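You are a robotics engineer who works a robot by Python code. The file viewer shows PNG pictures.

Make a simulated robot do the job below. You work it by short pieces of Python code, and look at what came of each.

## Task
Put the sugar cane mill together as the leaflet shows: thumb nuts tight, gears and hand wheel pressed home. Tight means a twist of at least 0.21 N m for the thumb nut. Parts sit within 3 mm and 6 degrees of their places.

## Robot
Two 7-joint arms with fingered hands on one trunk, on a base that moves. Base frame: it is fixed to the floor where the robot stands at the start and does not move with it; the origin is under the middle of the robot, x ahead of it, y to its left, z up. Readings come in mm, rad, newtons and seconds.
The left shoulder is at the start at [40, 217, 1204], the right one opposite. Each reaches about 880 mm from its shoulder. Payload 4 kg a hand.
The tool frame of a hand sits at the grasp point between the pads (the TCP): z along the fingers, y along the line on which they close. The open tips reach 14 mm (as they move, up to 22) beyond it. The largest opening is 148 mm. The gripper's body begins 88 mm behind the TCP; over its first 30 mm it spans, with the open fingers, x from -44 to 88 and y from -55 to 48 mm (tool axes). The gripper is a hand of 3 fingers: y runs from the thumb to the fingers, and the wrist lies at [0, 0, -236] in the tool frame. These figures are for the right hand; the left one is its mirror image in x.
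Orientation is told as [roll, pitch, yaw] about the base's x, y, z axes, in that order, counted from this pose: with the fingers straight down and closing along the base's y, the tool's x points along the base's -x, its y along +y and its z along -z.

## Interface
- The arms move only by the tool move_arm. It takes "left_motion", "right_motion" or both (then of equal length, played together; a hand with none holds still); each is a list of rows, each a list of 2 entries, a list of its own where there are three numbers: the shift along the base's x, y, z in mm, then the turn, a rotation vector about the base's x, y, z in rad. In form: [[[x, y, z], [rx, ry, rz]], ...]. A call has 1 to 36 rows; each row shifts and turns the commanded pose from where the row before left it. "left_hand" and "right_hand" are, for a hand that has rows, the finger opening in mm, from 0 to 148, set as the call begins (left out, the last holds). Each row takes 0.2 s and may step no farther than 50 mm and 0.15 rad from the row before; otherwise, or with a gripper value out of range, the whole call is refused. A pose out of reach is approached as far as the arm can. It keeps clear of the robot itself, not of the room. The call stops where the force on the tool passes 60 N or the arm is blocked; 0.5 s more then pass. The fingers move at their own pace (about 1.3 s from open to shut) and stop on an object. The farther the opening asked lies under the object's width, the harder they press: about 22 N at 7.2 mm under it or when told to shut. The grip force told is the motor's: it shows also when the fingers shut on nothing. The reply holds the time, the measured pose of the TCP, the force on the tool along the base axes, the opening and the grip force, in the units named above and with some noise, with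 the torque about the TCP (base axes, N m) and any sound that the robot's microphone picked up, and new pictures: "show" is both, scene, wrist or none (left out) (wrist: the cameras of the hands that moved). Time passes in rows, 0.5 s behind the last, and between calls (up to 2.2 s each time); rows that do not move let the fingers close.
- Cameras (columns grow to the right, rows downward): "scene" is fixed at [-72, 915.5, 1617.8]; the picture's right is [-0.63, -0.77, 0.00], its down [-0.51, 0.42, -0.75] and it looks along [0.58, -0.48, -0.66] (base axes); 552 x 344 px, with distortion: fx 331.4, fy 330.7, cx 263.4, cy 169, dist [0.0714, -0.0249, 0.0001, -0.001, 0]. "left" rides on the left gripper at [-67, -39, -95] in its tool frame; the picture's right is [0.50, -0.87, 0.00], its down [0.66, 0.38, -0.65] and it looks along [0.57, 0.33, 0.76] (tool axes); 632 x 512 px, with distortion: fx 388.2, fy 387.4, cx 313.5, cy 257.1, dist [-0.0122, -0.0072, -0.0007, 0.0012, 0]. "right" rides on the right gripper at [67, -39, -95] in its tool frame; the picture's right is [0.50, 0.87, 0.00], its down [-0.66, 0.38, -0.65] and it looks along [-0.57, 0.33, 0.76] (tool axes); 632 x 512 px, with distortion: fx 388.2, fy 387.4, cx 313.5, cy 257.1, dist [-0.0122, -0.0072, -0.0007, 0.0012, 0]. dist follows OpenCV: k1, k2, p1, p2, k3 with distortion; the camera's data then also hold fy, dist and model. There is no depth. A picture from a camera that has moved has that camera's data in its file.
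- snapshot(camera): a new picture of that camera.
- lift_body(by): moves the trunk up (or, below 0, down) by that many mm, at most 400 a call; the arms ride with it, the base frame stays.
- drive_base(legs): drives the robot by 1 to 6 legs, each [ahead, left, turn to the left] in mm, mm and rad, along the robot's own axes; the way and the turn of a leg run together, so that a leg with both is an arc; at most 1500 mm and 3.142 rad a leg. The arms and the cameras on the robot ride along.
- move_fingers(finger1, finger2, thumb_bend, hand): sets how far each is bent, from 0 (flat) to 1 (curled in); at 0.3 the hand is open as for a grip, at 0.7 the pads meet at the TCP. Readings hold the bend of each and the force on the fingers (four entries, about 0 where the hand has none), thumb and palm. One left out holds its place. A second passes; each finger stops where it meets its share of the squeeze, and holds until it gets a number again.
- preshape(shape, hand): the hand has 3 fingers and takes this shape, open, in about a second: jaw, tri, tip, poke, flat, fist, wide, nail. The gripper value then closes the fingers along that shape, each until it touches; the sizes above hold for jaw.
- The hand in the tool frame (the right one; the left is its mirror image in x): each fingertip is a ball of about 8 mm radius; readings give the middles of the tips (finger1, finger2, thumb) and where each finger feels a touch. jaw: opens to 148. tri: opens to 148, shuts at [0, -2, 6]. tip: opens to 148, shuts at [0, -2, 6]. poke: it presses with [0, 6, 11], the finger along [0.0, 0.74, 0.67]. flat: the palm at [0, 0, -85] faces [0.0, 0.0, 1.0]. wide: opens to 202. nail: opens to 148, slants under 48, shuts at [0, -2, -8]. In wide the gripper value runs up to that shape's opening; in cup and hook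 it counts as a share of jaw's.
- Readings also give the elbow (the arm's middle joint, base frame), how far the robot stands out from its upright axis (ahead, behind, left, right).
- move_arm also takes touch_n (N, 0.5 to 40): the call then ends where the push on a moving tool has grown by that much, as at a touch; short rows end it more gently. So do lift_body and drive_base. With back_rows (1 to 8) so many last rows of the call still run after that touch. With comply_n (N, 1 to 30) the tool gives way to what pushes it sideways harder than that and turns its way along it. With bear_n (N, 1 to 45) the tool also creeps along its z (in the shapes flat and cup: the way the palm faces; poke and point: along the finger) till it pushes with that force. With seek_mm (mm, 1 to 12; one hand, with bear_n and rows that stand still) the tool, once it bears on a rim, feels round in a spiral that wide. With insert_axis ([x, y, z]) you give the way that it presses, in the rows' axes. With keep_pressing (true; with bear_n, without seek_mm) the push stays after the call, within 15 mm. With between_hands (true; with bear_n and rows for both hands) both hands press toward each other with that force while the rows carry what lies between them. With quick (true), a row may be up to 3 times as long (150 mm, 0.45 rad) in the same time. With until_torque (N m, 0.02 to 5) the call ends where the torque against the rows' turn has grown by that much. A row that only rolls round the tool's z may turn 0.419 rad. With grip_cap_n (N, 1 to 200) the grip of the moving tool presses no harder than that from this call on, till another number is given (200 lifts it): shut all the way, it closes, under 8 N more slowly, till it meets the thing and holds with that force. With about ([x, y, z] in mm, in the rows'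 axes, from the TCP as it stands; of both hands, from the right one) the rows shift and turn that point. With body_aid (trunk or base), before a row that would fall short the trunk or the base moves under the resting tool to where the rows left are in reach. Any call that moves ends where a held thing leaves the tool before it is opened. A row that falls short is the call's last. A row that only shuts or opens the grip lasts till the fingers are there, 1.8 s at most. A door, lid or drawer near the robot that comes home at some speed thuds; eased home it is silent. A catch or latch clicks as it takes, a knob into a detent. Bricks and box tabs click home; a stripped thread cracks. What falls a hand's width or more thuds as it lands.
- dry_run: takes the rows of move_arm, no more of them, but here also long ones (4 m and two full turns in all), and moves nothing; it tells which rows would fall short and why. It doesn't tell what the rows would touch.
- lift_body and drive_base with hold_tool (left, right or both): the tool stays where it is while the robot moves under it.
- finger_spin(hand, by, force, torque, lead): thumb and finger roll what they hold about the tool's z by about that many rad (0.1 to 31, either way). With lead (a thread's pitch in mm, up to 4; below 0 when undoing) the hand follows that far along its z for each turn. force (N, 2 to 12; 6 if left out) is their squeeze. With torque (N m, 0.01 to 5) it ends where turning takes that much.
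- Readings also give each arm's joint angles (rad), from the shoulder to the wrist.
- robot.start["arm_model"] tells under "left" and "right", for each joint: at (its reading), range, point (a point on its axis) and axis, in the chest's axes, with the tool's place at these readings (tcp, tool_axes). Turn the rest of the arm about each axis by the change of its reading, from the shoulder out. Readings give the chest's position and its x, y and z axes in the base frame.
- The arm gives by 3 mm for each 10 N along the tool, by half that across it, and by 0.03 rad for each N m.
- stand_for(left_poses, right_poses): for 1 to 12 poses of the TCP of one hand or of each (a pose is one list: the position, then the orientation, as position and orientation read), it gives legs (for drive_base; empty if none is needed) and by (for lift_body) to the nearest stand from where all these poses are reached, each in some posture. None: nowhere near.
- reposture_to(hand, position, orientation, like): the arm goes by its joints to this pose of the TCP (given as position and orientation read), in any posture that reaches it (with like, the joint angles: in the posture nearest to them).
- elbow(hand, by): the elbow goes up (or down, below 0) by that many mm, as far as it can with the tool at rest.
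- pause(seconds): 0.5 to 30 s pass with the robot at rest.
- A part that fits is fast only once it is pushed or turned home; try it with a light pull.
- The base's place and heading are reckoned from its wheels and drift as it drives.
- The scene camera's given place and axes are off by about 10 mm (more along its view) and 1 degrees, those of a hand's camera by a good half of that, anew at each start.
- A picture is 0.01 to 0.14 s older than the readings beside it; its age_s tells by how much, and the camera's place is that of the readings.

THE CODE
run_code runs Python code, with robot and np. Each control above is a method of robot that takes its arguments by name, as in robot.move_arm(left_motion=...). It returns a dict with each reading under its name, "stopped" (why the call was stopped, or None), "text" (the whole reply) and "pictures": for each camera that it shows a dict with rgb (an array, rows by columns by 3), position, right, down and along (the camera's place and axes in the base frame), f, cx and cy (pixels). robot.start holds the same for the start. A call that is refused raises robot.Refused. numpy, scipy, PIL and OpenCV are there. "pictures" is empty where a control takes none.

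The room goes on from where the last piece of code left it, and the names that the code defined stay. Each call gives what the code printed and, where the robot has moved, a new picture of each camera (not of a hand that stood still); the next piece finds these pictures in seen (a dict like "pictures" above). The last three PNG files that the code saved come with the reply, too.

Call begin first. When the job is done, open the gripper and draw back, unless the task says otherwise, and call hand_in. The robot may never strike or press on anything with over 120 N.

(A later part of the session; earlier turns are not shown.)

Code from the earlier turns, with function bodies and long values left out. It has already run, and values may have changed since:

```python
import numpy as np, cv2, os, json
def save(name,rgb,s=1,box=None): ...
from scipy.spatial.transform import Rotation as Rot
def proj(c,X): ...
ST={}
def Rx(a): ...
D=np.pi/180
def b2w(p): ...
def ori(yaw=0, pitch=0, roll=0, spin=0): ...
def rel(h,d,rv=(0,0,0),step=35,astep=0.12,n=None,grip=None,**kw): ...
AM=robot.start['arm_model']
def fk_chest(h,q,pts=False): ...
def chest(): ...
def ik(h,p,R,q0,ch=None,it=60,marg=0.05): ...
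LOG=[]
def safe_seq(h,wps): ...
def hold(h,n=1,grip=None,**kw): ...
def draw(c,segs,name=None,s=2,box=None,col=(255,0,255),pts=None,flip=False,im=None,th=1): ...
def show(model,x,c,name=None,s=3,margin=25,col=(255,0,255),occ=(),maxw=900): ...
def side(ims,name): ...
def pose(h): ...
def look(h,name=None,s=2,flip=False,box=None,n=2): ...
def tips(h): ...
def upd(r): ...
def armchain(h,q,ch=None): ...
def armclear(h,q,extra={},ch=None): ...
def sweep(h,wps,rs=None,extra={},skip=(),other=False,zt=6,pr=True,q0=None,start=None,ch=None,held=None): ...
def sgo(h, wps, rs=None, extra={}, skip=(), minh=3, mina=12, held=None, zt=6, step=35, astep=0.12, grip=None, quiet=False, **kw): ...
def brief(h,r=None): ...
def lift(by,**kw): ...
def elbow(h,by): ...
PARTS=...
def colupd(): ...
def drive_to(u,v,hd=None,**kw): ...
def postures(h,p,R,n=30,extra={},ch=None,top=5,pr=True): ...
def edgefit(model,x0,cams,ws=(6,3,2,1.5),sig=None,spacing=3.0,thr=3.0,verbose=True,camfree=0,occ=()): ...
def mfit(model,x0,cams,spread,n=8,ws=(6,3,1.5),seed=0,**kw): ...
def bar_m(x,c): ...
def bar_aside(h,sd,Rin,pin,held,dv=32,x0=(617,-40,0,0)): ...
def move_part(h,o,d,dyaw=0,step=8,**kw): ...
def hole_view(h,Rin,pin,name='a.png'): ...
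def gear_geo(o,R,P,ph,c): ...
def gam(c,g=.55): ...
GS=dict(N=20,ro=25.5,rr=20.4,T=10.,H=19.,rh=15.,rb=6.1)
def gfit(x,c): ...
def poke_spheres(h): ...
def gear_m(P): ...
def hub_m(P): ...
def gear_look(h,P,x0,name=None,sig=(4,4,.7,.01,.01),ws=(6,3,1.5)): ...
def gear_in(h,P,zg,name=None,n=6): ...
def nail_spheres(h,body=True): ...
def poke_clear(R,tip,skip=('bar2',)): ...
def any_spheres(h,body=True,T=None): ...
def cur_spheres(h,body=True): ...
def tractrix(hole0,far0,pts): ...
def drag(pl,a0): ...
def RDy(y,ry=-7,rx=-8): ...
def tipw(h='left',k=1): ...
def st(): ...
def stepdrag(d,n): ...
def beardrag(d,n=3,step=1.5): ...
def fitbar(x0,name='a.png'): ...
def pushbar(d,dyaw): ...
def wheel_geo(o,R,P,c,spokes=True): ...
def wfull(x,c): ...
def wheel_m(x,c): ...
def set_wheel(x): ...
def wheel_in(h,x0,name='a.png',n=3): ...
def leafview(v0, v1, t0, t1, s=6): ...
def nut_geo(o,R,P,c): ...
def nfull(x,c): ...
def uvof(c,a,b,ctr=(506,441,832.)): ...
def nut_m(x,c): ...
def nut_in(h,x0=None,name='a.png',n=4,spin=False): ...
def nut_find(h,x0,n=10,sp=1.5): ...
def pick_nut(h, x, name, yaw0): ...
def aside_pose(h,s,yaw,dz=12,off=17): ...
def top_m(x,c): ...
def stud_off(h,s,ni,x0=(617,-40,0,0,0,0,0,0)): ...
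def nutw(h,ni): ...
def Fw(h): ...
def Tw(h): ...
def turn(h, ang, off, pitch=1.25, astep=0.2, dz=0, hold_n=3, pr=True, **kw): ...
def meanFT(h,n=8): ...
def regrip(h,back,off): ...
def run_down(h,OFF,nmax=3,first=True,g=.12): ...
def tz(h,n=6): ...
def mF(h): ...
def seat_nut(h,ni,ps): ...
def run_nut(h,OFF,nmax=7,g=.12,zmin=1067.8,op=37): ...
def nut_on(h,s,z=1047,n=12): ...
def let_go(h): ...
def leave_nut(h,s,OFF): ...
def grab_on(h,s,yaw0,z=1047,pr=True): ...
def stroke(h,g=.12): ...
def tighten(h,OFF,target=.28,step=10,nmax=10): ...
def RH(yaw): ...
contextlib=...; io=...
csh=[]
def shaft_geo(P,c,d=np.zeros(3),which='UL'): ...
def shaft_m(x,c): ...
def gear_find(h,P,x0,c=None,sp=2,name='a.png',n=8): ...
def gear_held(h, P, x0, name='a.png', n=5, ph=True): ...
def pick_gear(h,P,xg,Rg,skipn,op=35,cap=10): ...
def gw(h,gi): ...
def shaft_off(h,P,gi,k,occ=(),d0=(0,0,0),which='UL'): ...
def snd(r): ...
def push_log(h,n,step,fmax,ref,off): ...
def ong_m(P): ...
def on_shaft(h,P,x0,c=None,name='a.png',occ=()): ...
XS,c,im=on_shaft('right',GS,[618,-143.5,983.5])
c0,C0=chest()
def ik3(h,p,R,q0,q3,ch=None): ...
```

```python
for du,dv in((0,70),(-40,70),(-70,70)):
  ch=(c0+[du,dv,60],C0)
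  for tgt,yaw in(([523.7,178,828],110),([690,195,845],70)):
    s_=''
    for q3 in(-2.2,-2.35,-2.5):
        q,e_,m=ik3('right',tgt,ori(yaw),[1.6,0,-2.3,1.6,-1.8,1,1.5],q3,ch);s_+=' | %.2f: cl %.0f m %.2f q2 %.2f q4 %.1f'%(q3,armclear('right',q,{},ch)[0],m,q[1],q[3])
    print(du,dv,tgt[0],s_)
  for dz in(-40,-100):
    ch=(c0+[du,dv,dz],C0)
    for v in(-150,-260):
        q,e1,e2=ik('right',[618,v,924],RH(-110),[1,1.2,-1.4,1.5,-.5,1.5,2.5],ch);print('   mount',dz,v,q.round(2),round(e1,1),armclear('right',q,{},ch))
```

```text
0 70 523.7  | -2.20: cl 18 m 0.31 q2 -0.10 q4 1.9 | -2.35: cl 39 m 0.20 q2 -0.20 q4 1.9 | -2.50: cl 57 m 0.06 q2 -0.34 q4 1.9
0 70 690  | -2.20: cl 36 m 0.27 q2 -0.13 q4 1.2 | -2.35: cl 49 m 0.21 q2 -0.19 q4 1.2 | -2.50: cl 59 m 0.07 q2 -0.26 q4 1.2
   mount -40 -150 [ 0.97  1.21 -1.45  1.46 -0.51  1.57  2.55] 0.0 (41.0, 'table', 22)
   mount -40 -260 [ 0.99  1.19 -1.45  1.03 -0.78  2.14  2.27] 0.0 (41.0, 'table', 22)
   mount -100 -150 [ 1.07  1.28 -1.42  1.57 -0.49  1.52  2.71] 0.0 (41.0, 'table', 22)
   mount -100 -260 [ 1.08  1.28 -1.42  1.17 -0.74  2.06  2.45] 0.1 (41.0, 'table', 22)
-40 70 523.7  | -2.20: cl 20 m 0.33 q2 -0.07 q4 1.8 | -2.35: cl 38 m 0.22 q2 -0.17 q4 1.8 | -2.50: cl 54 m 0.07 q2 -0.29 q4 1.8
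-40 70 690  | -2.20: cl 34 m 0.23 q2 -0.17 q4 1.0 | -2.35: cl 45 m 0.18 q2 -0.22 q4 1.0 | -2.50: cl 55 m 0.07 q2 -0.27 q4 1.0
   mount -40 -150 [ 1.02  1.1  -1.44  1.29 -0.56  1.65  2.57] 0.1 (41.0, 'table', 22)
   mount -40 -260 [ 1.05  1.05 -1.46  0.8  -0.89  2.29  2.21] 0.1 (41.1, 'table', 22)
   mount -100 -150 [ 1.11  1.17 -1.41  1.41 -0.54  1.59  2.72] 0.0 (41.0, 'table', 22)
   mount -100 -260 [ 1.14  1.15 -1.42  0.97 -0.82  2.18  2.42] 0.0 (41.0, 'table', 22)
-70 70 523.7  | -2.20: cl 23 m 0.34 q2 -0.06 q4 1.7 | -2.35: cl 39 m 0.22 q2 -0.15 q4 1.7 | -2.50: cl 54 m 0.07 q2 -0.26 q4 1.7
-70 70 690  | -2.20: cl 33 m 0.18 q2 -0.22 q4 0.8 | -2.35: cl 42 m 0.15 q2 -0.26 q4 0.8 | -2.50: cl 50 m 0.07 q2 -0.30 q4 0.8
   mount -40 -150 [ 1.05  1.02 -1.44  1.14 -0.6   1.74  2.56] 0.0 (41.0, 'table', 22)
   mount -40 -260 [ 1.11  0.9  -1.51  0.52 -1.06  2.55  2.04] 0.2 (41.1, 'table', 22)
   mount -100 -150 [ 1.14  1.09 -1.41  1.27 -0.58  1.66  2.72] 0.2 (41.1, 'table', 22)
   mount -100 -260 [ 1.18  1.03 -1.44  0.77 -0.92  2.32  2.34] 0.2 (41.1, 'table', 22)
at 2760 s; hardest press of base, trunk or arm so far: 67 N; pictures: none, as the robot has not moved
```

```python
lift(60);colupd();drive_to(196,152)
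sgo('left',[([540,500,1160],ori(140))],extra=PARTS,step=25)
sgo('right',[([545,-60,1200],ori(50)),([530,60,1170],ori(90))],extra=PARTS,step=25);elbow('right',200)
print(armclear('right',ST['right_joint angles'],PARTS))
wps=[([524,178,1120],ori(110)),([524,178,900],ori(110))];sweep('right',wps,extra=PARTS,other=True);print(safe_seq('right',wps),sweep.q.round(2))
```

```text
chest [ 204.   51. 1239.] [-410.0, 96.0] None
base [197.5 147.8  -0.2] None []
l t=2766 p=[ 543.1  501.4 1159.3] o=[  0.2   0.2 139.8] F=[ 0.   0.1 -0.1] T=[-0.02 -0.   -0.03] gap=44.3 gf=0.0 ff=[0. 0. 0. 0.] q=[ 2.54  1.19 -2.18  2.16 -1.8   2.02  1.08]
r t=2770 p=[ 530.8   64.  1170.2] o=[ 0.1 -0.3 90.1] F=[ 0.1 -0.   0.5] T=[-0.01 -0.02  0.01] gap=39.5 gf=0.0 ff=[0.1 0.  0.  0. ] q=[ 1.89  0.49 -1.31  2.19 -1.84  2.13  1.03]
r t=2772 p=[ 530.8   64.  1170.2] o=[ 0.2 -0.2 90. ] F=[ 0.2 -0.8  0.6] T=[-0.01 -0.02 -0.01] gap=39.5 gf=0.0 ff=[0.  0.  0.1 0.1] q=[ 2.67  0.31 -2.3   2.18 -0.99  1.13  0.87]
  elbow [ 417. -156. 1546.]
(280.5, 'nutLF', 22)
  hand (76.3, 'column', 'f2', 1.0) arm (252.5, 'nutLF', 22) other 202 
  hand (48.1, 'nutLF', 'cam', 0.77) arm (82.2, 'nutLF', 22) other 202 
every row is in reach [ 2.14 -0.38 -2.57  2.06 -1.44  0.35  1.52]
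at 2772 s; hardest press of base, trunk or arm so far: 67 N; pictures: scene, right, left
```

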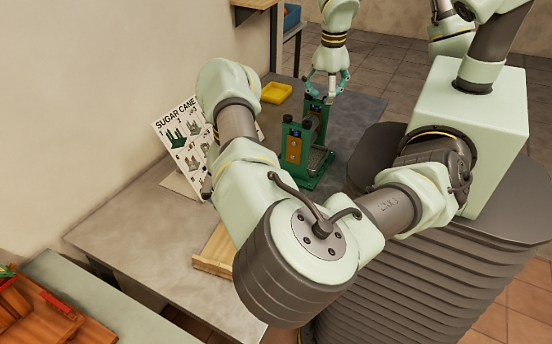

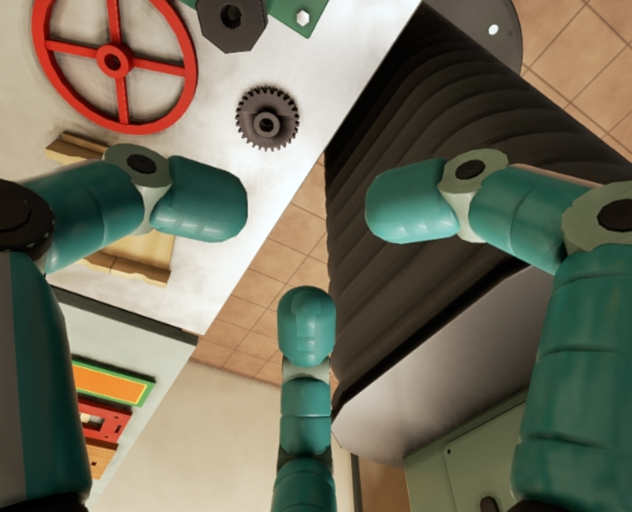

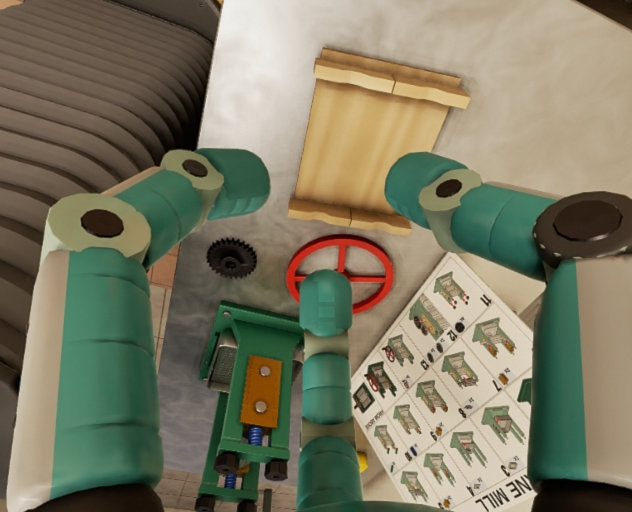

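```python
def seg(h,p1,R1=None,L=35,mina=25,step=12,extra=None,**kw):
    p,R=pose(h);p1=np.array(p1,float);R1=R if R1 is None else R1;rv=Rot.from_matrix(R1@R.T).as_rotvec();n=int(max(np.linalg.norm(p1-p)/L,np.linalg.norm(rv)/.6))+1
    for k in range(1,n+1):
        r=sgo(h,[(p+(p1-p)*k/n,Rot.from_rotvec(rv*k/n).as_matrix()@R)],extra=PARTS if extra is None else extra,mina=mina,step=step,quiet=True,**kw)
        if r['stopped']: break
    brief(h,r);print('  arm clear',armclear(h,ST[h+'_joint angles'],PARTS));return r
seg('right',[524,178,1120],ori(110),L=70,step=20);seg('right',[524,178,885],L=40)
hold('right',2,quiet=True);cg=[gam(look('right'),.7)]
seg('right',[524,178,872],ori(170));hold('right',2,quiet=True);cg.append(gam(look('right'),.7))
ims=[]
for c in cg:
    P_=proj(c,np.array([[523.7,178,830.]]))[0].astype(int);ims.append(draw(c,[],None,s=2.5,box=(P_[0]-115,P_[1]-115,P_[0]+115,P_[1]+115)))
side(ims,'a.png')
```

```text
r t=2776 p=[ 523.9  177.5 1119.7] o=[  0.1  -0.1 110. ] F=[-0.1 -0.4  0.1] T=[ 0.02 -0.01  0.  ] gap=39.5 gf=0.0 ff=[0. 0. 0. 0.] q=[ 2.44  0.06 -2.07  2.07 -1.13  1.08  0.89]
  arm clear (253.7, 'nutLF', 22)
r t=2784 p=[523.9 178.1 885.2] o=[  0.1  -0.1 109.8] F=[0.2 0.  0.5] T=[ 0.02 -0.04  0.01] gap=39.5 gf=0.0 ff=[0.1 0.  0.  0. ] q=[ 1.87 -0.1  -2.3   2.07 -1.9   0.89  1.52]
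  arm clear (75.6, 'nutLF', 22)
r t=2787 p=[524.1 177.9 872.1] o=[ -0.2   0.  170.4] F=[ 0.7  0.1 -0.3] T=[ 0.01 -0.01  0.  ] gap=39.5 gf=0.1 ff=[0.1 0.  0.  0. ] q=[ 1.82 -0.1  -2.31  2.05 -1.95  0.91  0.47]
  arm clear (68.4, 'nutLF', 18)
at 2788 s; hardest press of base, trunk or arm so far: 67 N; pictures: scene, right, a.png
```

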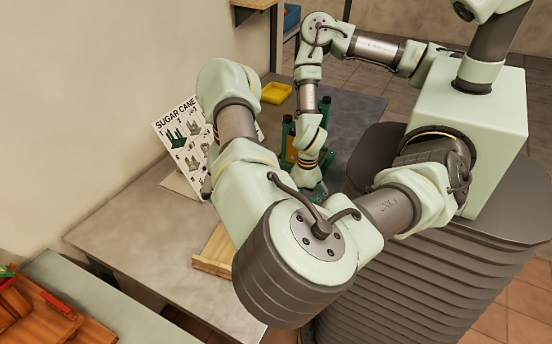

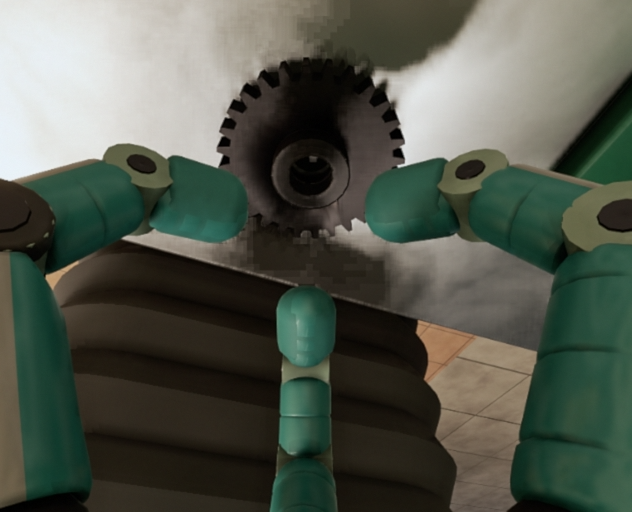

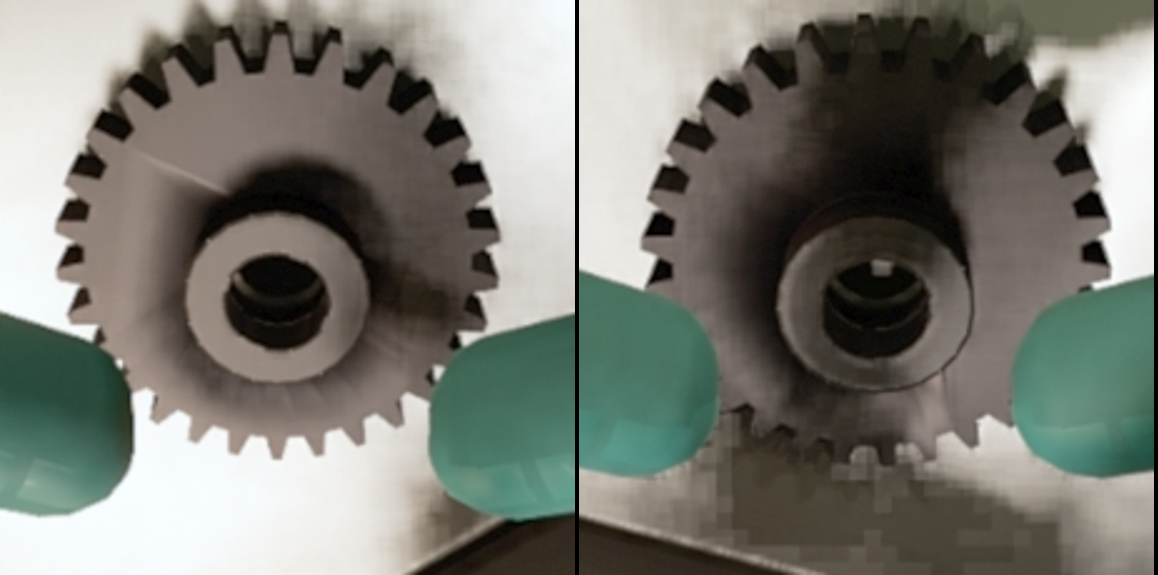

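```python
GB=dict(N=29,ro=37.6,rr=32.8,T=9.6,H=18.,rh=15.,rb=8.2)
x5=mfit(hub_m(GB),[523.7,178,821,0,0],cg,[2,2,0,0,0],n=8,ws=(7,4,2,1.5),sig=(5,5,.7,.01,.01),spacing=1,thr=2)
out=[]
for N in(28,29,30,31):
    for ph in np.arange(0,360/N,90/N):
        P=dict(GB,N=N);xx=edgefit(gear_m(P),np.r_[x5,ph],cg[:1],ws=(3,1.5),sig=(1,1,.7,.01,.01,5),spacing=1,thr=2,verbose=False);a,b=edgefit.stat[0];out.append((round(a/(b+.25)),N,xx.round(2)))
out.sort(key=lambda a:-a[0]);print(out[:4]);GB['N']=out[0][1];xg=out[0][2]
gk=['ro','rr','T','H','rh','rb']
xx=edgefit(lambda x,c:gear_m(dict(GB,**dict(zip(gk,x[6:]))))(x,c),np.r_[xg,[GB[k] for k in gk]],cg,ws=(3,1.5),sig=[1,1,.7,.01,.01,3,1,1,.5,.5,.5,.5],spacing=1,thr=2,camfree=.3)
GB.update(zip(gk,map(float,xx[6:])));xg=xx[:6];print(GB)
side([show(gear_m(GB),xg,c,s=3,margin=10,maxw=580) for c in cg],'a.png')
```

```text
309 [525.94 177.55 821.94   0.     0.  ] [(123, 0.67), (128, 0.48)]
  308 [526.06 177.53 821.94   0.     0.  ] [(126, 0.62), (127, 0.53)]
  306 [526.18 177.87 821.19   0.     0.  ] [(128, 0.55), (111, 0.51)]
[(808, 28, array([525.72, 178.34, 819.82,   0.  ,   0.  ,  -1.53])), (678, 29, array([525.73, 178.12, 821.68,   0.  ,   0.  ,   9.64])), (668, 28, array([525.71, 178.26, 820.2 ,   0.  ,   0.  ,  10.4 ])), (660, 31, array([525.86, 177.97, 821.13,   0.  ,   0.  ,   5.84]))]
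fit [525.83 178.27 820.34   0.     0.    -1.94  37.16  32.49   8.81  17.88  14.92   8.36] n/med px [(671, 0.38), (515, 0.67)]
cam shifts [[-0.1, -0.2, 0.3], [0.1, 0.2, -0.4]]
{'N': 28, 'ro': 37.156260557255436, 'rr': 32.490361965197465, 'T': 8.807171736888073, 'H': 17.881810695020835, 'rh': 14.924308831077079, 'rb': 8.361381159015782}
at 2788 s; hardest press of base, trunk or arm so far: 67 N; pictures: a.png
```

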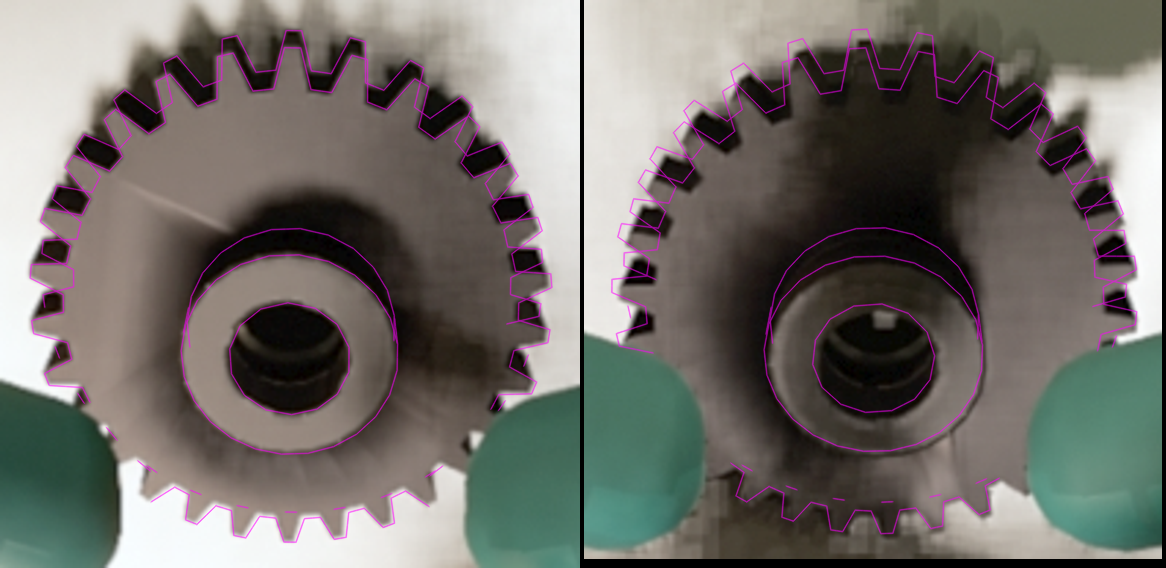

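```python
ims=[]
for c in cg:
    P_=proj(c,np.array([[525.8,178.3,835.]]))[0].astype(int);ims.append(draw(gam(c,.75),[],None,s=9,box=(P_[0]-32,P_[1]-32,P_[0]+32,P_[1]+32)))
side(ims,'a.png')
ims=[]
for c in csh[:2]:
    P_=proj(c,np.array([[618.6,-168,924.3]]))[0].astype(int);ims.append(draw(c,[],None,s=6,box=(P_[0]-48,P_[1]-48,P_[0]+48,P_[1]+48)))
side(ims,'b.png')
```

```text
at 2788 s; hardest press of base, trunk or arm so far: 67 N; pictures: a.png, b.png
```

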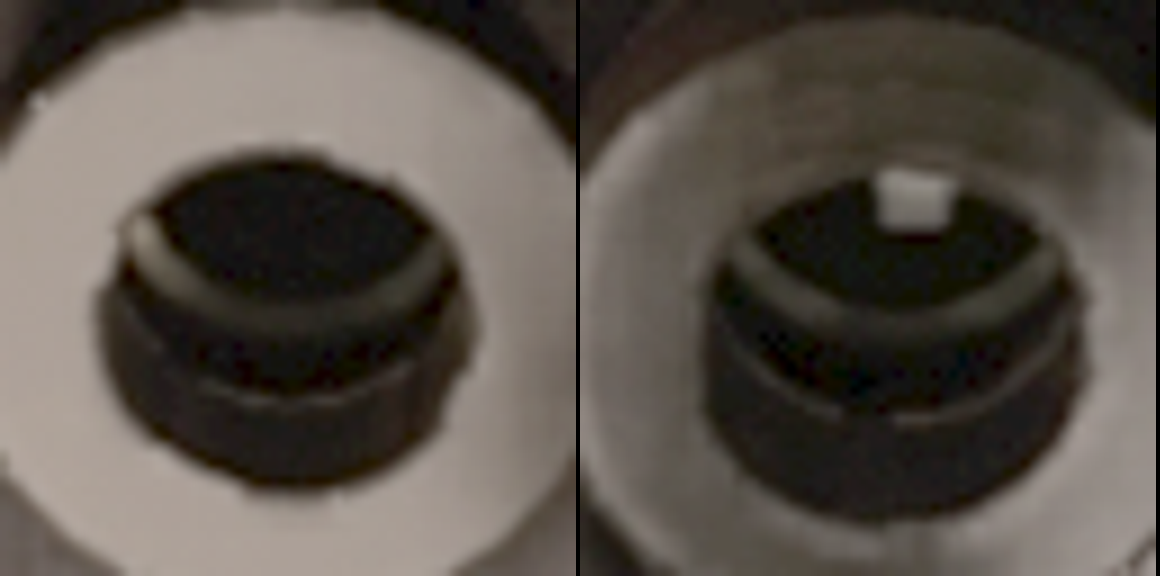

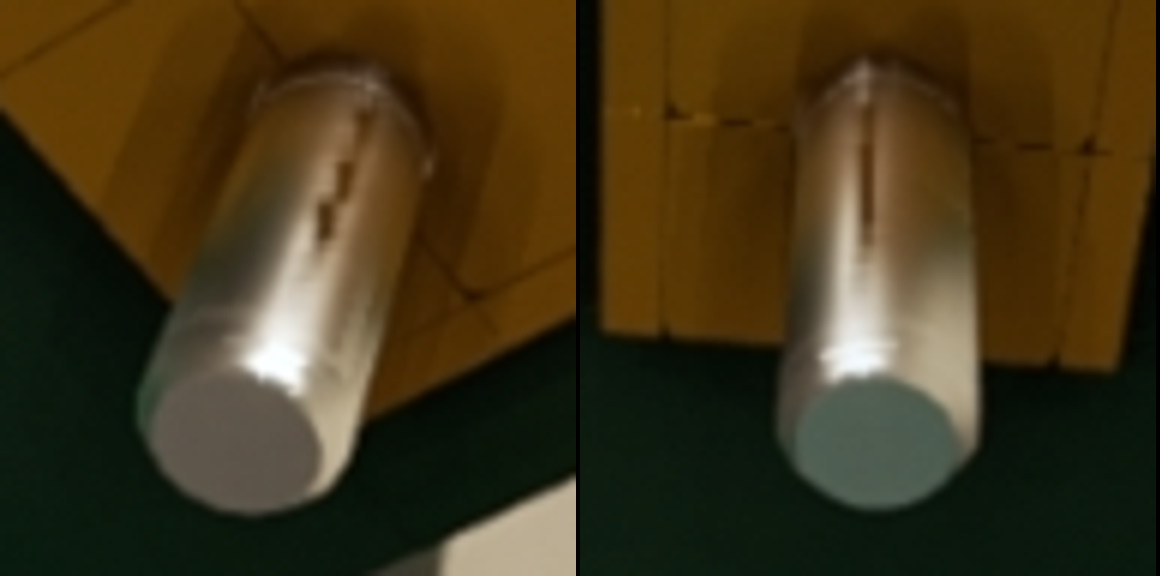

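```python
GB.update(T=9.4,H=18.,rh=15.,ro=37.3,rr=32.6)
seg('right',[525.8,178.3,860],ori(170));hold('right',2,quiet=True)
xg,im=gear_find('right',GB,xg,name='b.png',sp=1.2,n=6)
gi,c,im=pick_gear('right',GB,xg,ori(170),'gearB',cap=12)
```

```text
r t=2789 p=[525.7 178.4 860.1] o=[ -0.1  -0.1 169.8] F=[ 0.2 -0.1  0.6] T=[ 0.    0.01 -0.04] gap=39.5 gf=0.1 ff=[0.1 0.  0.  0.1] q=[ 1.79 -0.09 -2.31  2.03 -1.97  0.93  0.47]
  arm clear (59.6, 'nutLF', 17)
  237 [524.87 177.12 820.38   0.     0.  ] [(128, 0.29)]
  237 [524.87 177.12 820.38   0.     0.  ] [(128, 0.29)]
  237 [524.87 177.12 820.37   0.     0.  ] [(128, 0.29)]
[(802, [524.4, 177.0, 819.3, 0.0, 0.0, 10.8]), (689, [524.5, 177.1, 819.9, 0.0, 0.0, -0.7])]
r t=2796 p=[524.7 177.  829.3] o=[  0.1   0.3 170.3] F=[0.2 0.5 1.2] T=[ 0.02  0.02 -0.04] gap=35.2 gf=0.1 ff=[0.  1.3 0.1 0. ] q=[ 1.68 -0.08 -2.32  1.99 -2.08  0.98  0.47]
  STOPPED: stopped in row 8 (right hand): the force on the tool changed by as much as was asked; the commanded pose now l
TCP over face 0.6
r t=2798 p=[524.9 176.1 828. ] o=[ -0.1   0.4 170.4] F=[-0.8 -0.3  4.6] T=[-0.   -0.01  0.01] gap=26.2 gf=12.1 ff=[11.2 10.3 10.1  0. ] q=[ 1.68 -0.08 -2.32  1.98 -2.09  0.98  0.47]
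r t=2798 p=[524.9 176.  827.9] o=[  0.    0.3 170.4] F=[-1.2  0.1  4.6] T=[ 0.09 -0.01  0.04] gap=26.4 gf=12.0 ff=[10.1 10.6 10.3  0. ] q=[ 1.68 -0.08 -2.32  1.98 -2.09  0.98  0.47]
  tips r [19.1 18.7 21.3] z [-9.1 -9.4 -8.5] bend [0.7, 0.7, 0.56] {'right_touch': [[14.1, 6.1, -5.6], [-12.7, 5.9, -7.5], [1.9, -16.1, -5.9]]}
r t=2801 p=[524.8 175.2 842. ] o=[  0.2   0.3 170.2] F=[ 0.8 -0.4 -3.3] T=[-0.03  0.    0.02] gap=25.9 gf=12.2 ff=[8.7 7.1 9.7 0. ] q=[ 1.7  -0.07 -2.3   2.01 -2.07  1.    0.46]
  tips r [18.9 18.7 21.3] z [-8.7 -9.4 -8.5] bend [0.7, 0.7, 0.56] {'right_touch': [[13.8, 5.2, -6.4], [-12.5, 5.6, -9.2], [1.6, -16.2, -6.8]]}
  545 [-0.3  -0.9   8.94 -0.58 -0.57 21.25] [(387, 0.46)]
  523 [-0.26 -0.87  8.88 -0.64 -0.61 21.34] [(387, 0.49)]
  512 [-0.13 -1.03  8.69 -0.57 -0.89 21.39] [(384, 0.5)]
at 2801 s; hardest press of base, trunk or arm so far: 67 N; pictures: scene, right, b.png, a.png
```

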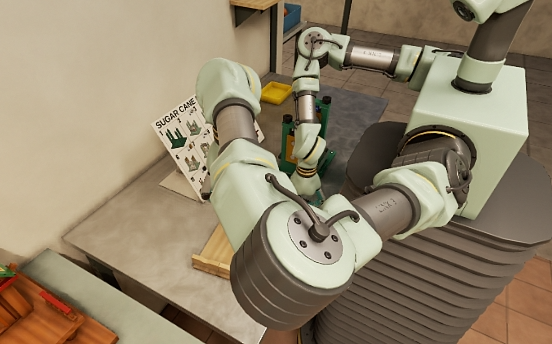

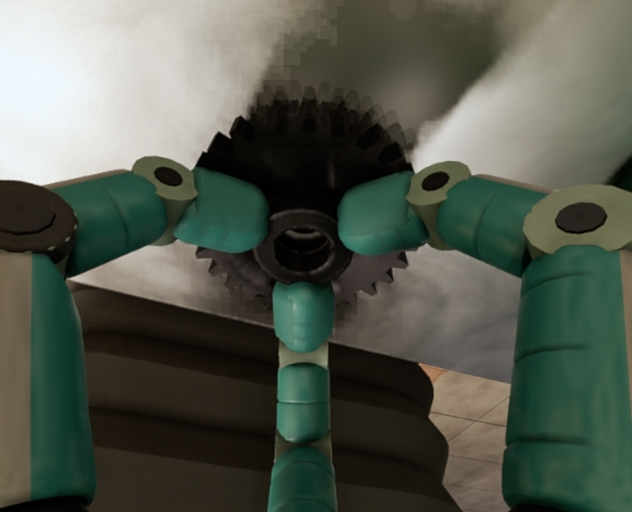

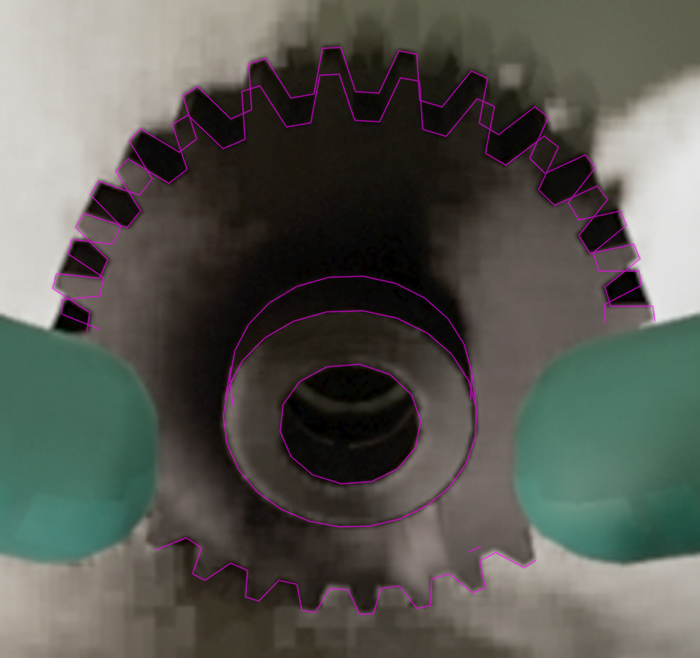

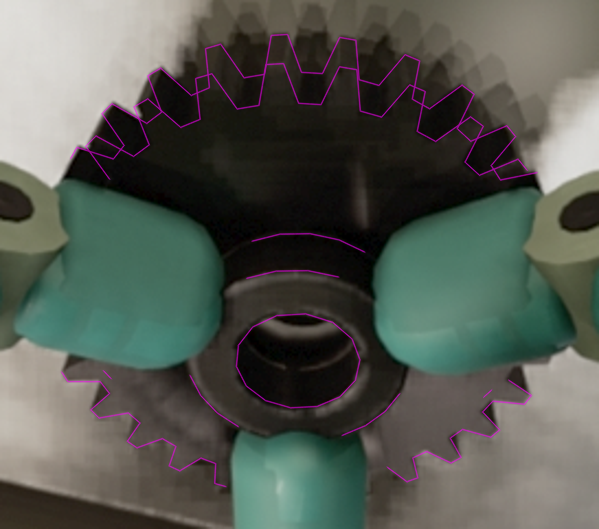

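```python
rel('right',[0,0,-9],step=3,quiet=True);upd(robot.pause(seconds=6));tips('right');print(ST['right_mean force'])
g1,c,im1=gear_held('right',GB,gi,None,n=2,ph=False)
hold('right',5,0,grip_cap_n=20);upd(robot.pause(seconds=4));tips('right');print(ST['right_mean force'])
g2,c,im2=gear_held('right',GB,g1,None,n=3,ph=False);side([im1,im2],'a.png')
```

```text
tips r [18.9 19.4 21.3] z [-8.7 -8.8 -8.5] bend [0.7, 0.7, 0.56] {'right_touch': [[13.9, 4.9, -7.1], [-12.2, 5.5, -8.5], [1.7, -16.0, -6.1]]}
[0.03, -0.09, -2.8]
  598 [-0.39 -0.88  9.21 -0.34 -0.08 21.32] [(395, 0.41)]
  581 [-0.37 -0.89  9.17 -0.33 -0.13 21.32] [(395, 0.43)]
r t=2809 p=[525.3 175.8 833.1] o=[  0.2   0.3 170.2] F=[-0.1 -0.2 -3.3] T=[ 0.    0.   -0.01] gap=25.1 gf=19.7 ff=[14.5 12.  16.8  0.1] q=[ 1.69 -0.08 -2.31  2.   -2.08  0.99  0.46]
  tips r [18.9 19.4 21.3] z [-8.7 -8.8 -8.5] bend [0.7, 0.7, 0.56] {'right_touch': [[13.8, 4.6, -4.5], [-11.5, 6.2, -7.6], [2.8, -16.0, -4.5]]}
[0.01, -0.05, -2.82]
  597 [-0.5  -0.73  9.17 -0.39  0.26 21.39] [(394, 0.41)]
  578 [-0.49 -0.75  9.13 -0.36  0.29 21.38] [(393, 0.43)]
  568 [-0.48 -0.71  9.16 -0.4   0.28 21.41] [(392, 0.44)]
at 2813 s; hardest press of base, trunk or arm so far: 67 N; pictures: scene, right, a.png
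```

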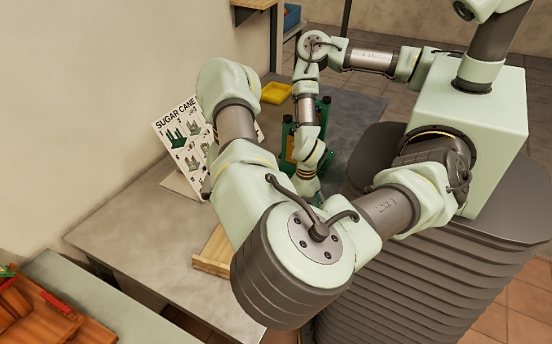

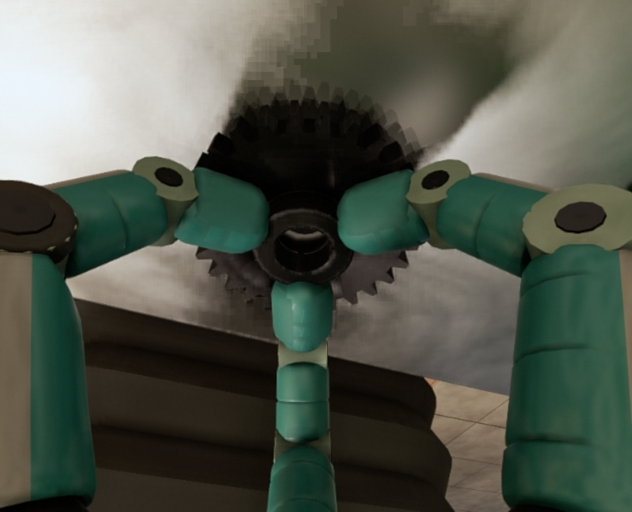

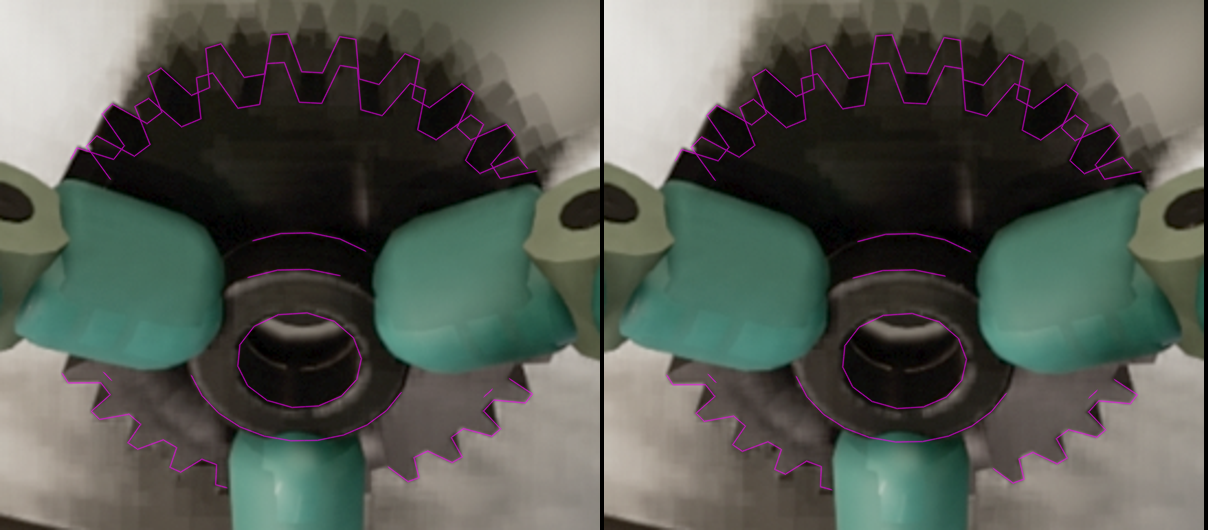

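```python
gi=g2;PARTS.pop('gearB',None)
heldG=np.array([[32*np.cos(a),32*np.sin(a),4,6] for a in np.arange(0,360,15)*D])
seg('right',[524,178,1000],ori(150),L=45,step=10,held=heldG);seg('right',[530,160,1115],ori(120),L=60,step=12,held=heldG)
sgo('right',[([530,0,1120],ori(70)),([545,-180,1120],ori(20)),([600,-300,1080],ori(-20))],extra=PARTS,held=heldG,step=14,astep=.1);hold('right',2,quiet=True)
gi,c,im=gear_held('right',GB,gi,'a.png',n=2,ph=False);print(b2w(ST['right_elbow']).round())
```

```text
hand (1.9, 'table', 'held', 0.0) arm (35.2, 'nutLF', 16) other 218 
every row is in reach
Traceback (most recent call last):
  File "code374", line 3, in <module>
    seg('right',[524,178,1000],ori(150),L=45,step=10,held=heldG);seg('right',[530,160,1115],ori(120),L=60,step=12,held=heldG)
    ~~~^^^^^^^^^^^^^^^^^^^^^^^^^^^^^^^^^^^^^^^^^^^^^^^^^^^^^^^^^
  File "code369", line 4, in seg
    r=sgo(h,[(p+(p1-p)*k/n,Rot.from_rotvec(rv*k/n).as_matrix()@R)],extra=PARTS if extra is None else extra,mina=mina,step=step,quiet=True,**kw)
  File "code70", line 50, in sgo
    sweep(h,wps,rs,extra,skip,True,zt,held=held);print(t);raise Abort('path not clear')
                                                          ^^^^^^^^^^^^^^^^^^^^^^^^^^^^^
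Abort: path not clear
at 2813 s; hardest press of base, trunk or arm so far: 67 N; pictures: scene
```

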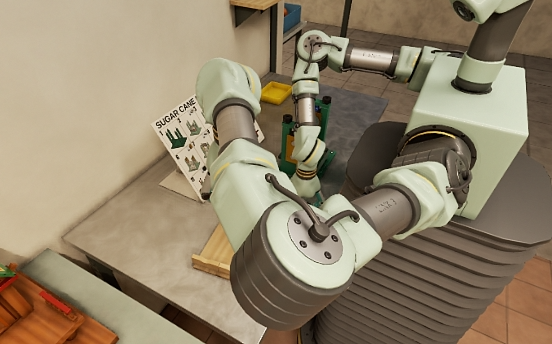

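```python
rel('right',[0,0,20],step=5,quiet=True)
seg('right',[524,178,1000],ori(150),L=45,step=10,held=heldG);seg('right',[530,160,1115],ori(120),L=60,step=12,held=heldG)
sgo('right',[([530,0,1120],ori(70)),([545,-180,1120],ori(20)),([600,-300,1080],ori(-20))],extra=PARTS,held=heldG,step=14,astep=.1);hold('right',2,quiet=True)
gi,c,im=gear_held('right',GB,gi,'a.png',n=2,ph=False);print(b2w(ST['right_elbow']).round())
```

```text
r t=2820 p=[ 523.9  177.7 1000.4] o=[  0.   -0.3 150.3] F=[ 0.1 -0.2 -2.4] T=[-0.    0.04  0.02] gap=24.8 gf=20.2 ff=[18.  11.7 18.1  0. ] q=[ 2.    0.06 -2.01  2.14 -1.72  1.18  0.56]
  arm clear (150.3, 'nutLF', 22)
r t=2823 p=[ 529.7  159.8 1115. ] o=[ -0.5   0.2 120.3] F=[-0.6  0.3 -3. ] T=[-0.04 -0.01  0.  ] gap=24.8 gf=20.0 ff=[16.8 11.6 18.5  0. ] q=[ 2.21  0.19 -1.85  2.11 -1.47  1.36  0.82]
  arm clear (243.5, 'nutLF', 22)
r t=2831 p=[ 600.6 -299.7 1079.8] o=[ -0.1  -0.2 -19.8] F=[ 0.  0. -3.] T=[0.01 0.01 0.  ] gap=24.8 gf=20.2 ff=[16.2 11.6 17.8  0. ] q=[ 2.25  1.31 -2.15  1.88 -2.03  1.95  1.81]
  638 [-1.15 -0.91  9.8  -0.49  0.13 20.42] [(383, 0.35)]
  635 [-1.16 -0.91  9.81 -0.47  0.14 20.41] [(381, 0.35)]
[ 344. -411. 1303.]
at 2832 s; hardest press of base, trunk or arm so far: 67 N; pictures: scene, right, a.png
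```

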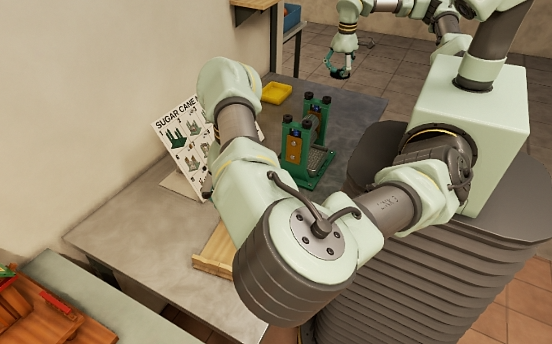

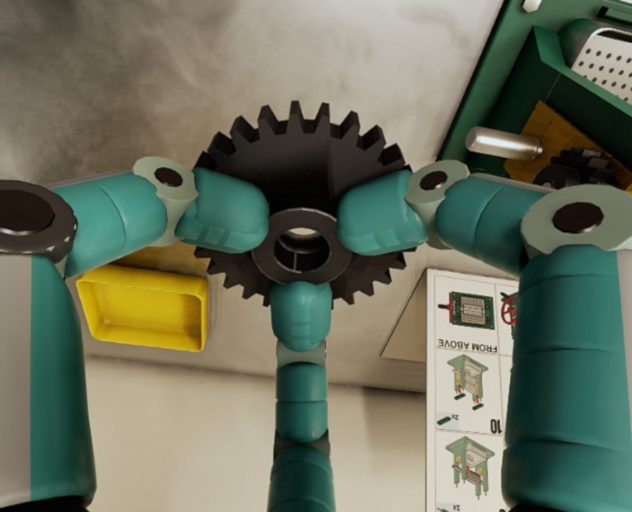

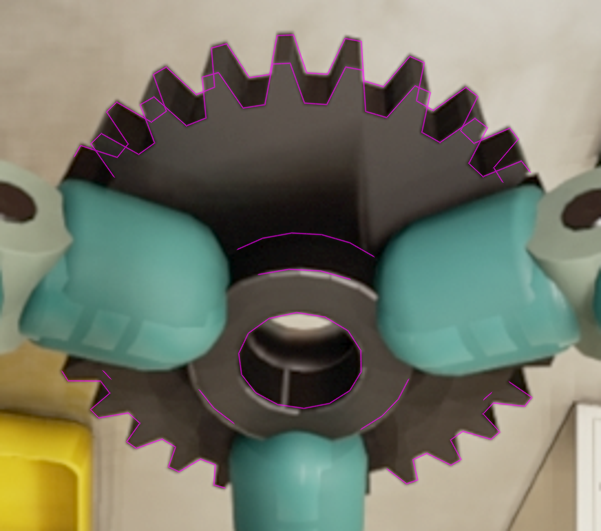

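```python
tips('right')
sgo('right',[([620,-290,920],ori(-30))],extra=PARTS,held=heldG,step=14,quiet=True);lift(-80,hold_tool='right');colupd()
sgo('right',[([625,-265,905],Rx(45*D)@ori(-60))],extra=PARTS,held=heldG,step=8,astep=.08);hold('right',2,quiet=True)
g1,c,im1=gear_held('right',GB,gi,None,n=2,ph=False);tips('right')
if abs(g1[2]-gi[2])<.9 and np.abs(g1[3:5]).max()<4:
    sgo('right',[([620,-245,915],RH(-90)),([620,-235,915],RH(-112))],extra=PARTS,held=heldG,step=8,astep=.08);hold('right',3,quiet=True);tips('right')
    g2,c,im2=gear_held('right',GB,g1,None,n=3,ph=False);side([im1,im2],'a.png')
```

```text
tips r [19.5 18.5 21.3] z [-8.5 -8.5 -8.5] bend [0.7, 0.7, 0.56] {}
chest [ 202.  150. 1159.] [-330.0, 175.0] None
r t=2840 p=[ 625.1 -265.2  904.5] o=[ 26.4  37.8 -51. ] F=[ 1.1 -0.6 -2. ] T=[ 0.03 -0.    0.01] gap=24.4 gf=20.4 ff=[15.9 12.7 18.6  0. ] q=[ 1.66  1.33 -1.99  1.38 -1.13  1.57  1.96]
  546 [-1.33 -0.9  10.01 -0.32  0.53 20.95] [(382, 0.45)]
  546 [-1.33 -0.9  10.02 -0.32  0.52 20.95] [(382, 0.45)]
  tips r [19.5 19.1 21.3] z [-8.5 -9.8 -8.5] bend [0.7, 0.7, 0.56] {}
r t=2844 p=[ 619.7 -234.9  914.8] o=[ -89.7   68.1 -179.7] F=[-1.  -0.1 -3.1] T=[-0.01  0.03  0.04] gap=24.8 gf=19.9 ff=[16.4 14.4 16.3  0. ] q=[ 1.26  1.1  -2.09  0.92 -0.58  2.26  1.97]
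  arm clear (35.5, 'table', 22)
  tips r [19.5 18.5 21.3] z [-8.5 -9.8 -8.5] bend [0.7, 0.7, 0.56] {'right_touch': [[13.6, 3.8, -4.9], [-13.2, 5.4, -7.0], [2.8, -16.5, -5.1]]}
  478 [-1.69 -0.94  9.69  0.31  0.78 20.16] [(368, 0.52)]
  471 [-1.67 -0.95  9.66  0.3   0.76 20.17] [(367, 0.53)]
  444 [-1.2  -1.01  9.17  0.6   0.52 20.27] [(377, 0.6)]
at 2845 s; hardest press of base, trunk or arm so far: 67 N; pictures: scene, right, left, a.png
```

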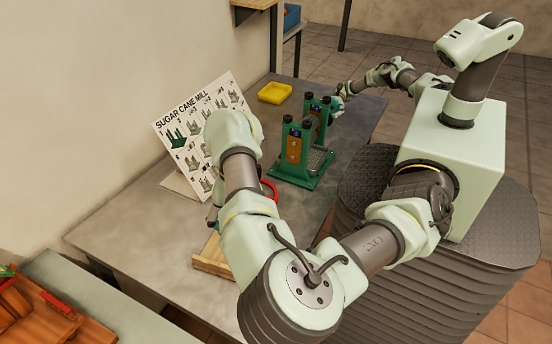

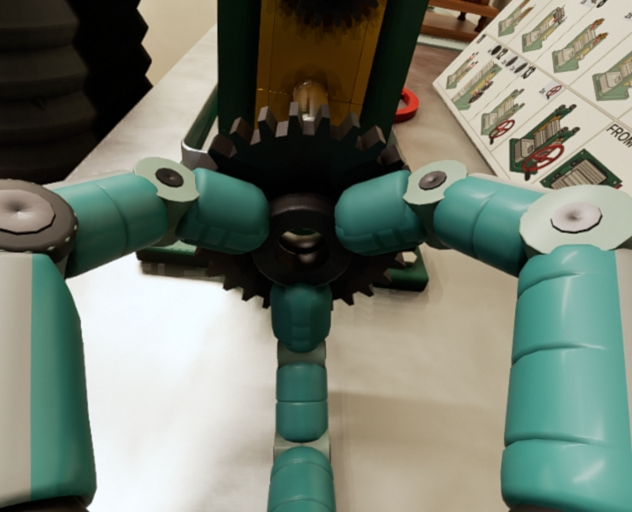

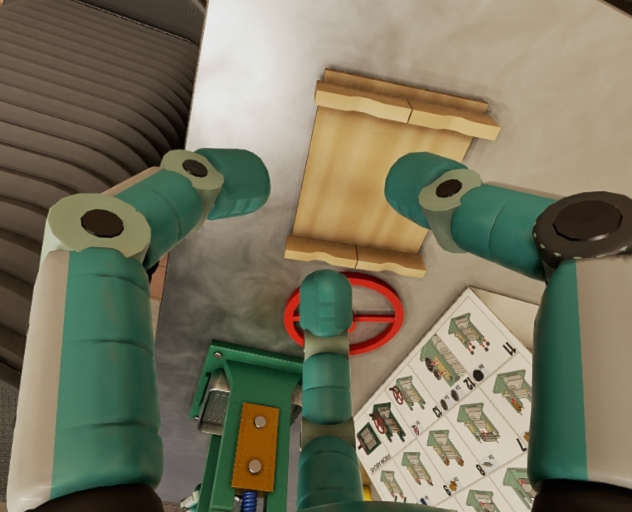

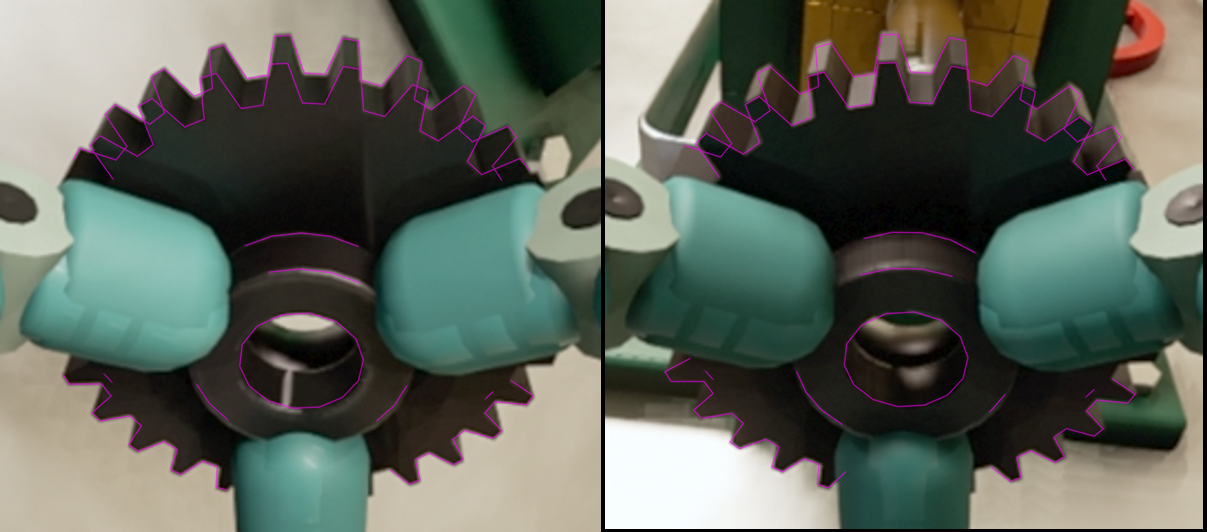

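```python
gi=g2
sgo('right',[([646,-216,902],RH(-104))],extra=PARTS,held=heldG,step=6,mina=15);hold('right',3,quiet=True)
occS=ong_m(GS)(XS,LOG[-1])[1]
gi,e,dsh=shaft_off('right',GB,gi,'l',occ=occS,which='L')
```

```text
r t=2847 p=[ 645.6 -216.1  902.3] o=[-90.9  75.9 178.8] F=[-0.1 -0.5 -2.4] T=[-0.   -0.01 -0.02] gap=24.7 gf=20.1 ff=[16.1 14.4 16.4  0. ] q=[ 1.21  1.02 -2.04  0.83 -0.56  2.26  1.86]
  arm clear (22.3, 'table', 22)
  487 [-1.4  -1.12  9.35  0.55  0.52 20.16] [(380, 0.53)]
  470 [-1.48 -1.14  9.37  0.52  0.61 20.12] [(376, 0.55)]
  467 [-1.47 -1.15  9.36  0.51  0.6  20.13] [(378, 0.56)]
  312 [ 0.19 -0.52  0.08] [(184, 0.34)]
  308 [ 0.2  -0.68  0.13] [(182, 0.34)]
  302 [ 0.19 -0.24  0.02] [(184, 0.36)]
shaft end [ 618.77 -189.4   924.36] gear [ 643.82 -206.78  901.51] axis [-0.5 -0. ]
at 2848 s; hardest press of base, trunk or arm so far: 67 N; pictures: scene, right, a.png
```

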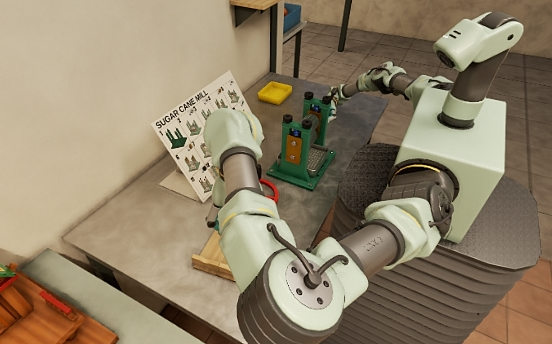

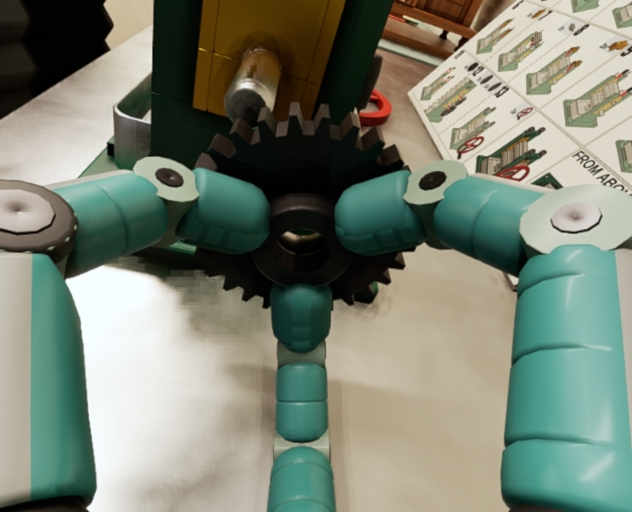

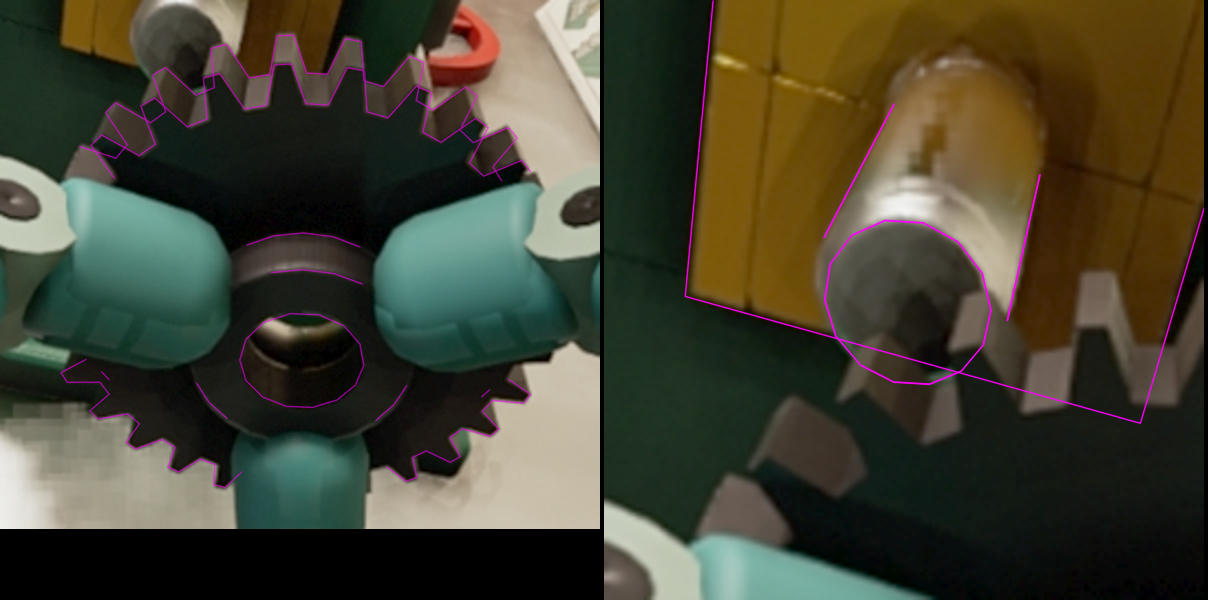

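```python
o,ax=gw('right',gi);d=e-o;rel('right',[d[0],0,d[2]],step=4,quiet=True);rel('right',[0,d[1]-2.5,0],step=2,touch_n=4,quiet=True)
r=rel('right',[0,12,0],step=.6,touch_n=4,quiet=True);F=mF('right');o,ax=gw('right',gi);print('in by %.1f'%(o[1]-e[1]),(o-e).round(1),F.round(1),Tw('right').round(2))
if not r['stopped']:
    r=rel('right',[0,20,0],step=1,touch_n=5,quiet=True);F=mF('right');o,ax=gw('right',gi);print('in by %.1f'%(o[1]-e[1]),(o-e).round(1),F.round(1),Tw('right').round(2))
tips('right');gi3,c,im=gear_held('right',GB,gi,None,n=3,ph=False);save('a.png',c['rgb'],3,(170,0,450,260))
```

```text
in by 10.0 [-0.3 10.  -0.5] [-3.2 -1.5 -3.2] [ 0.01 -0.    0.02]
in by 30.0 [-0.2 30.  -0.5] [-3.4 -1.7 -5.5] [ 0.   -0.02  0.02]
  tips r [19.5 18.5 21.3] z [-8.5 -9.8 -8.5] bend [0.7, 0.7, 0.56] {'right_touch': [[12.9, 3.6, -4.6], [-14.0, 5.6, -5.3], [2.5, -15.7, -4.0]]}
  452 [-1.58 -1.03  9.15  0.46  0.91 20.63] [(362, 0.55)]
  429 [-1.86 -1.14  9.41  0.42  0.97 20.32] [(365, 0.6)]
  427 [-1.86 -1.13  9.4   0.42  0.97 20.35] [(367, 0.61)]
at 2863 s; hardest press of base, trunk or arm so far: 67 N; pictures: scene, right, a.png
```

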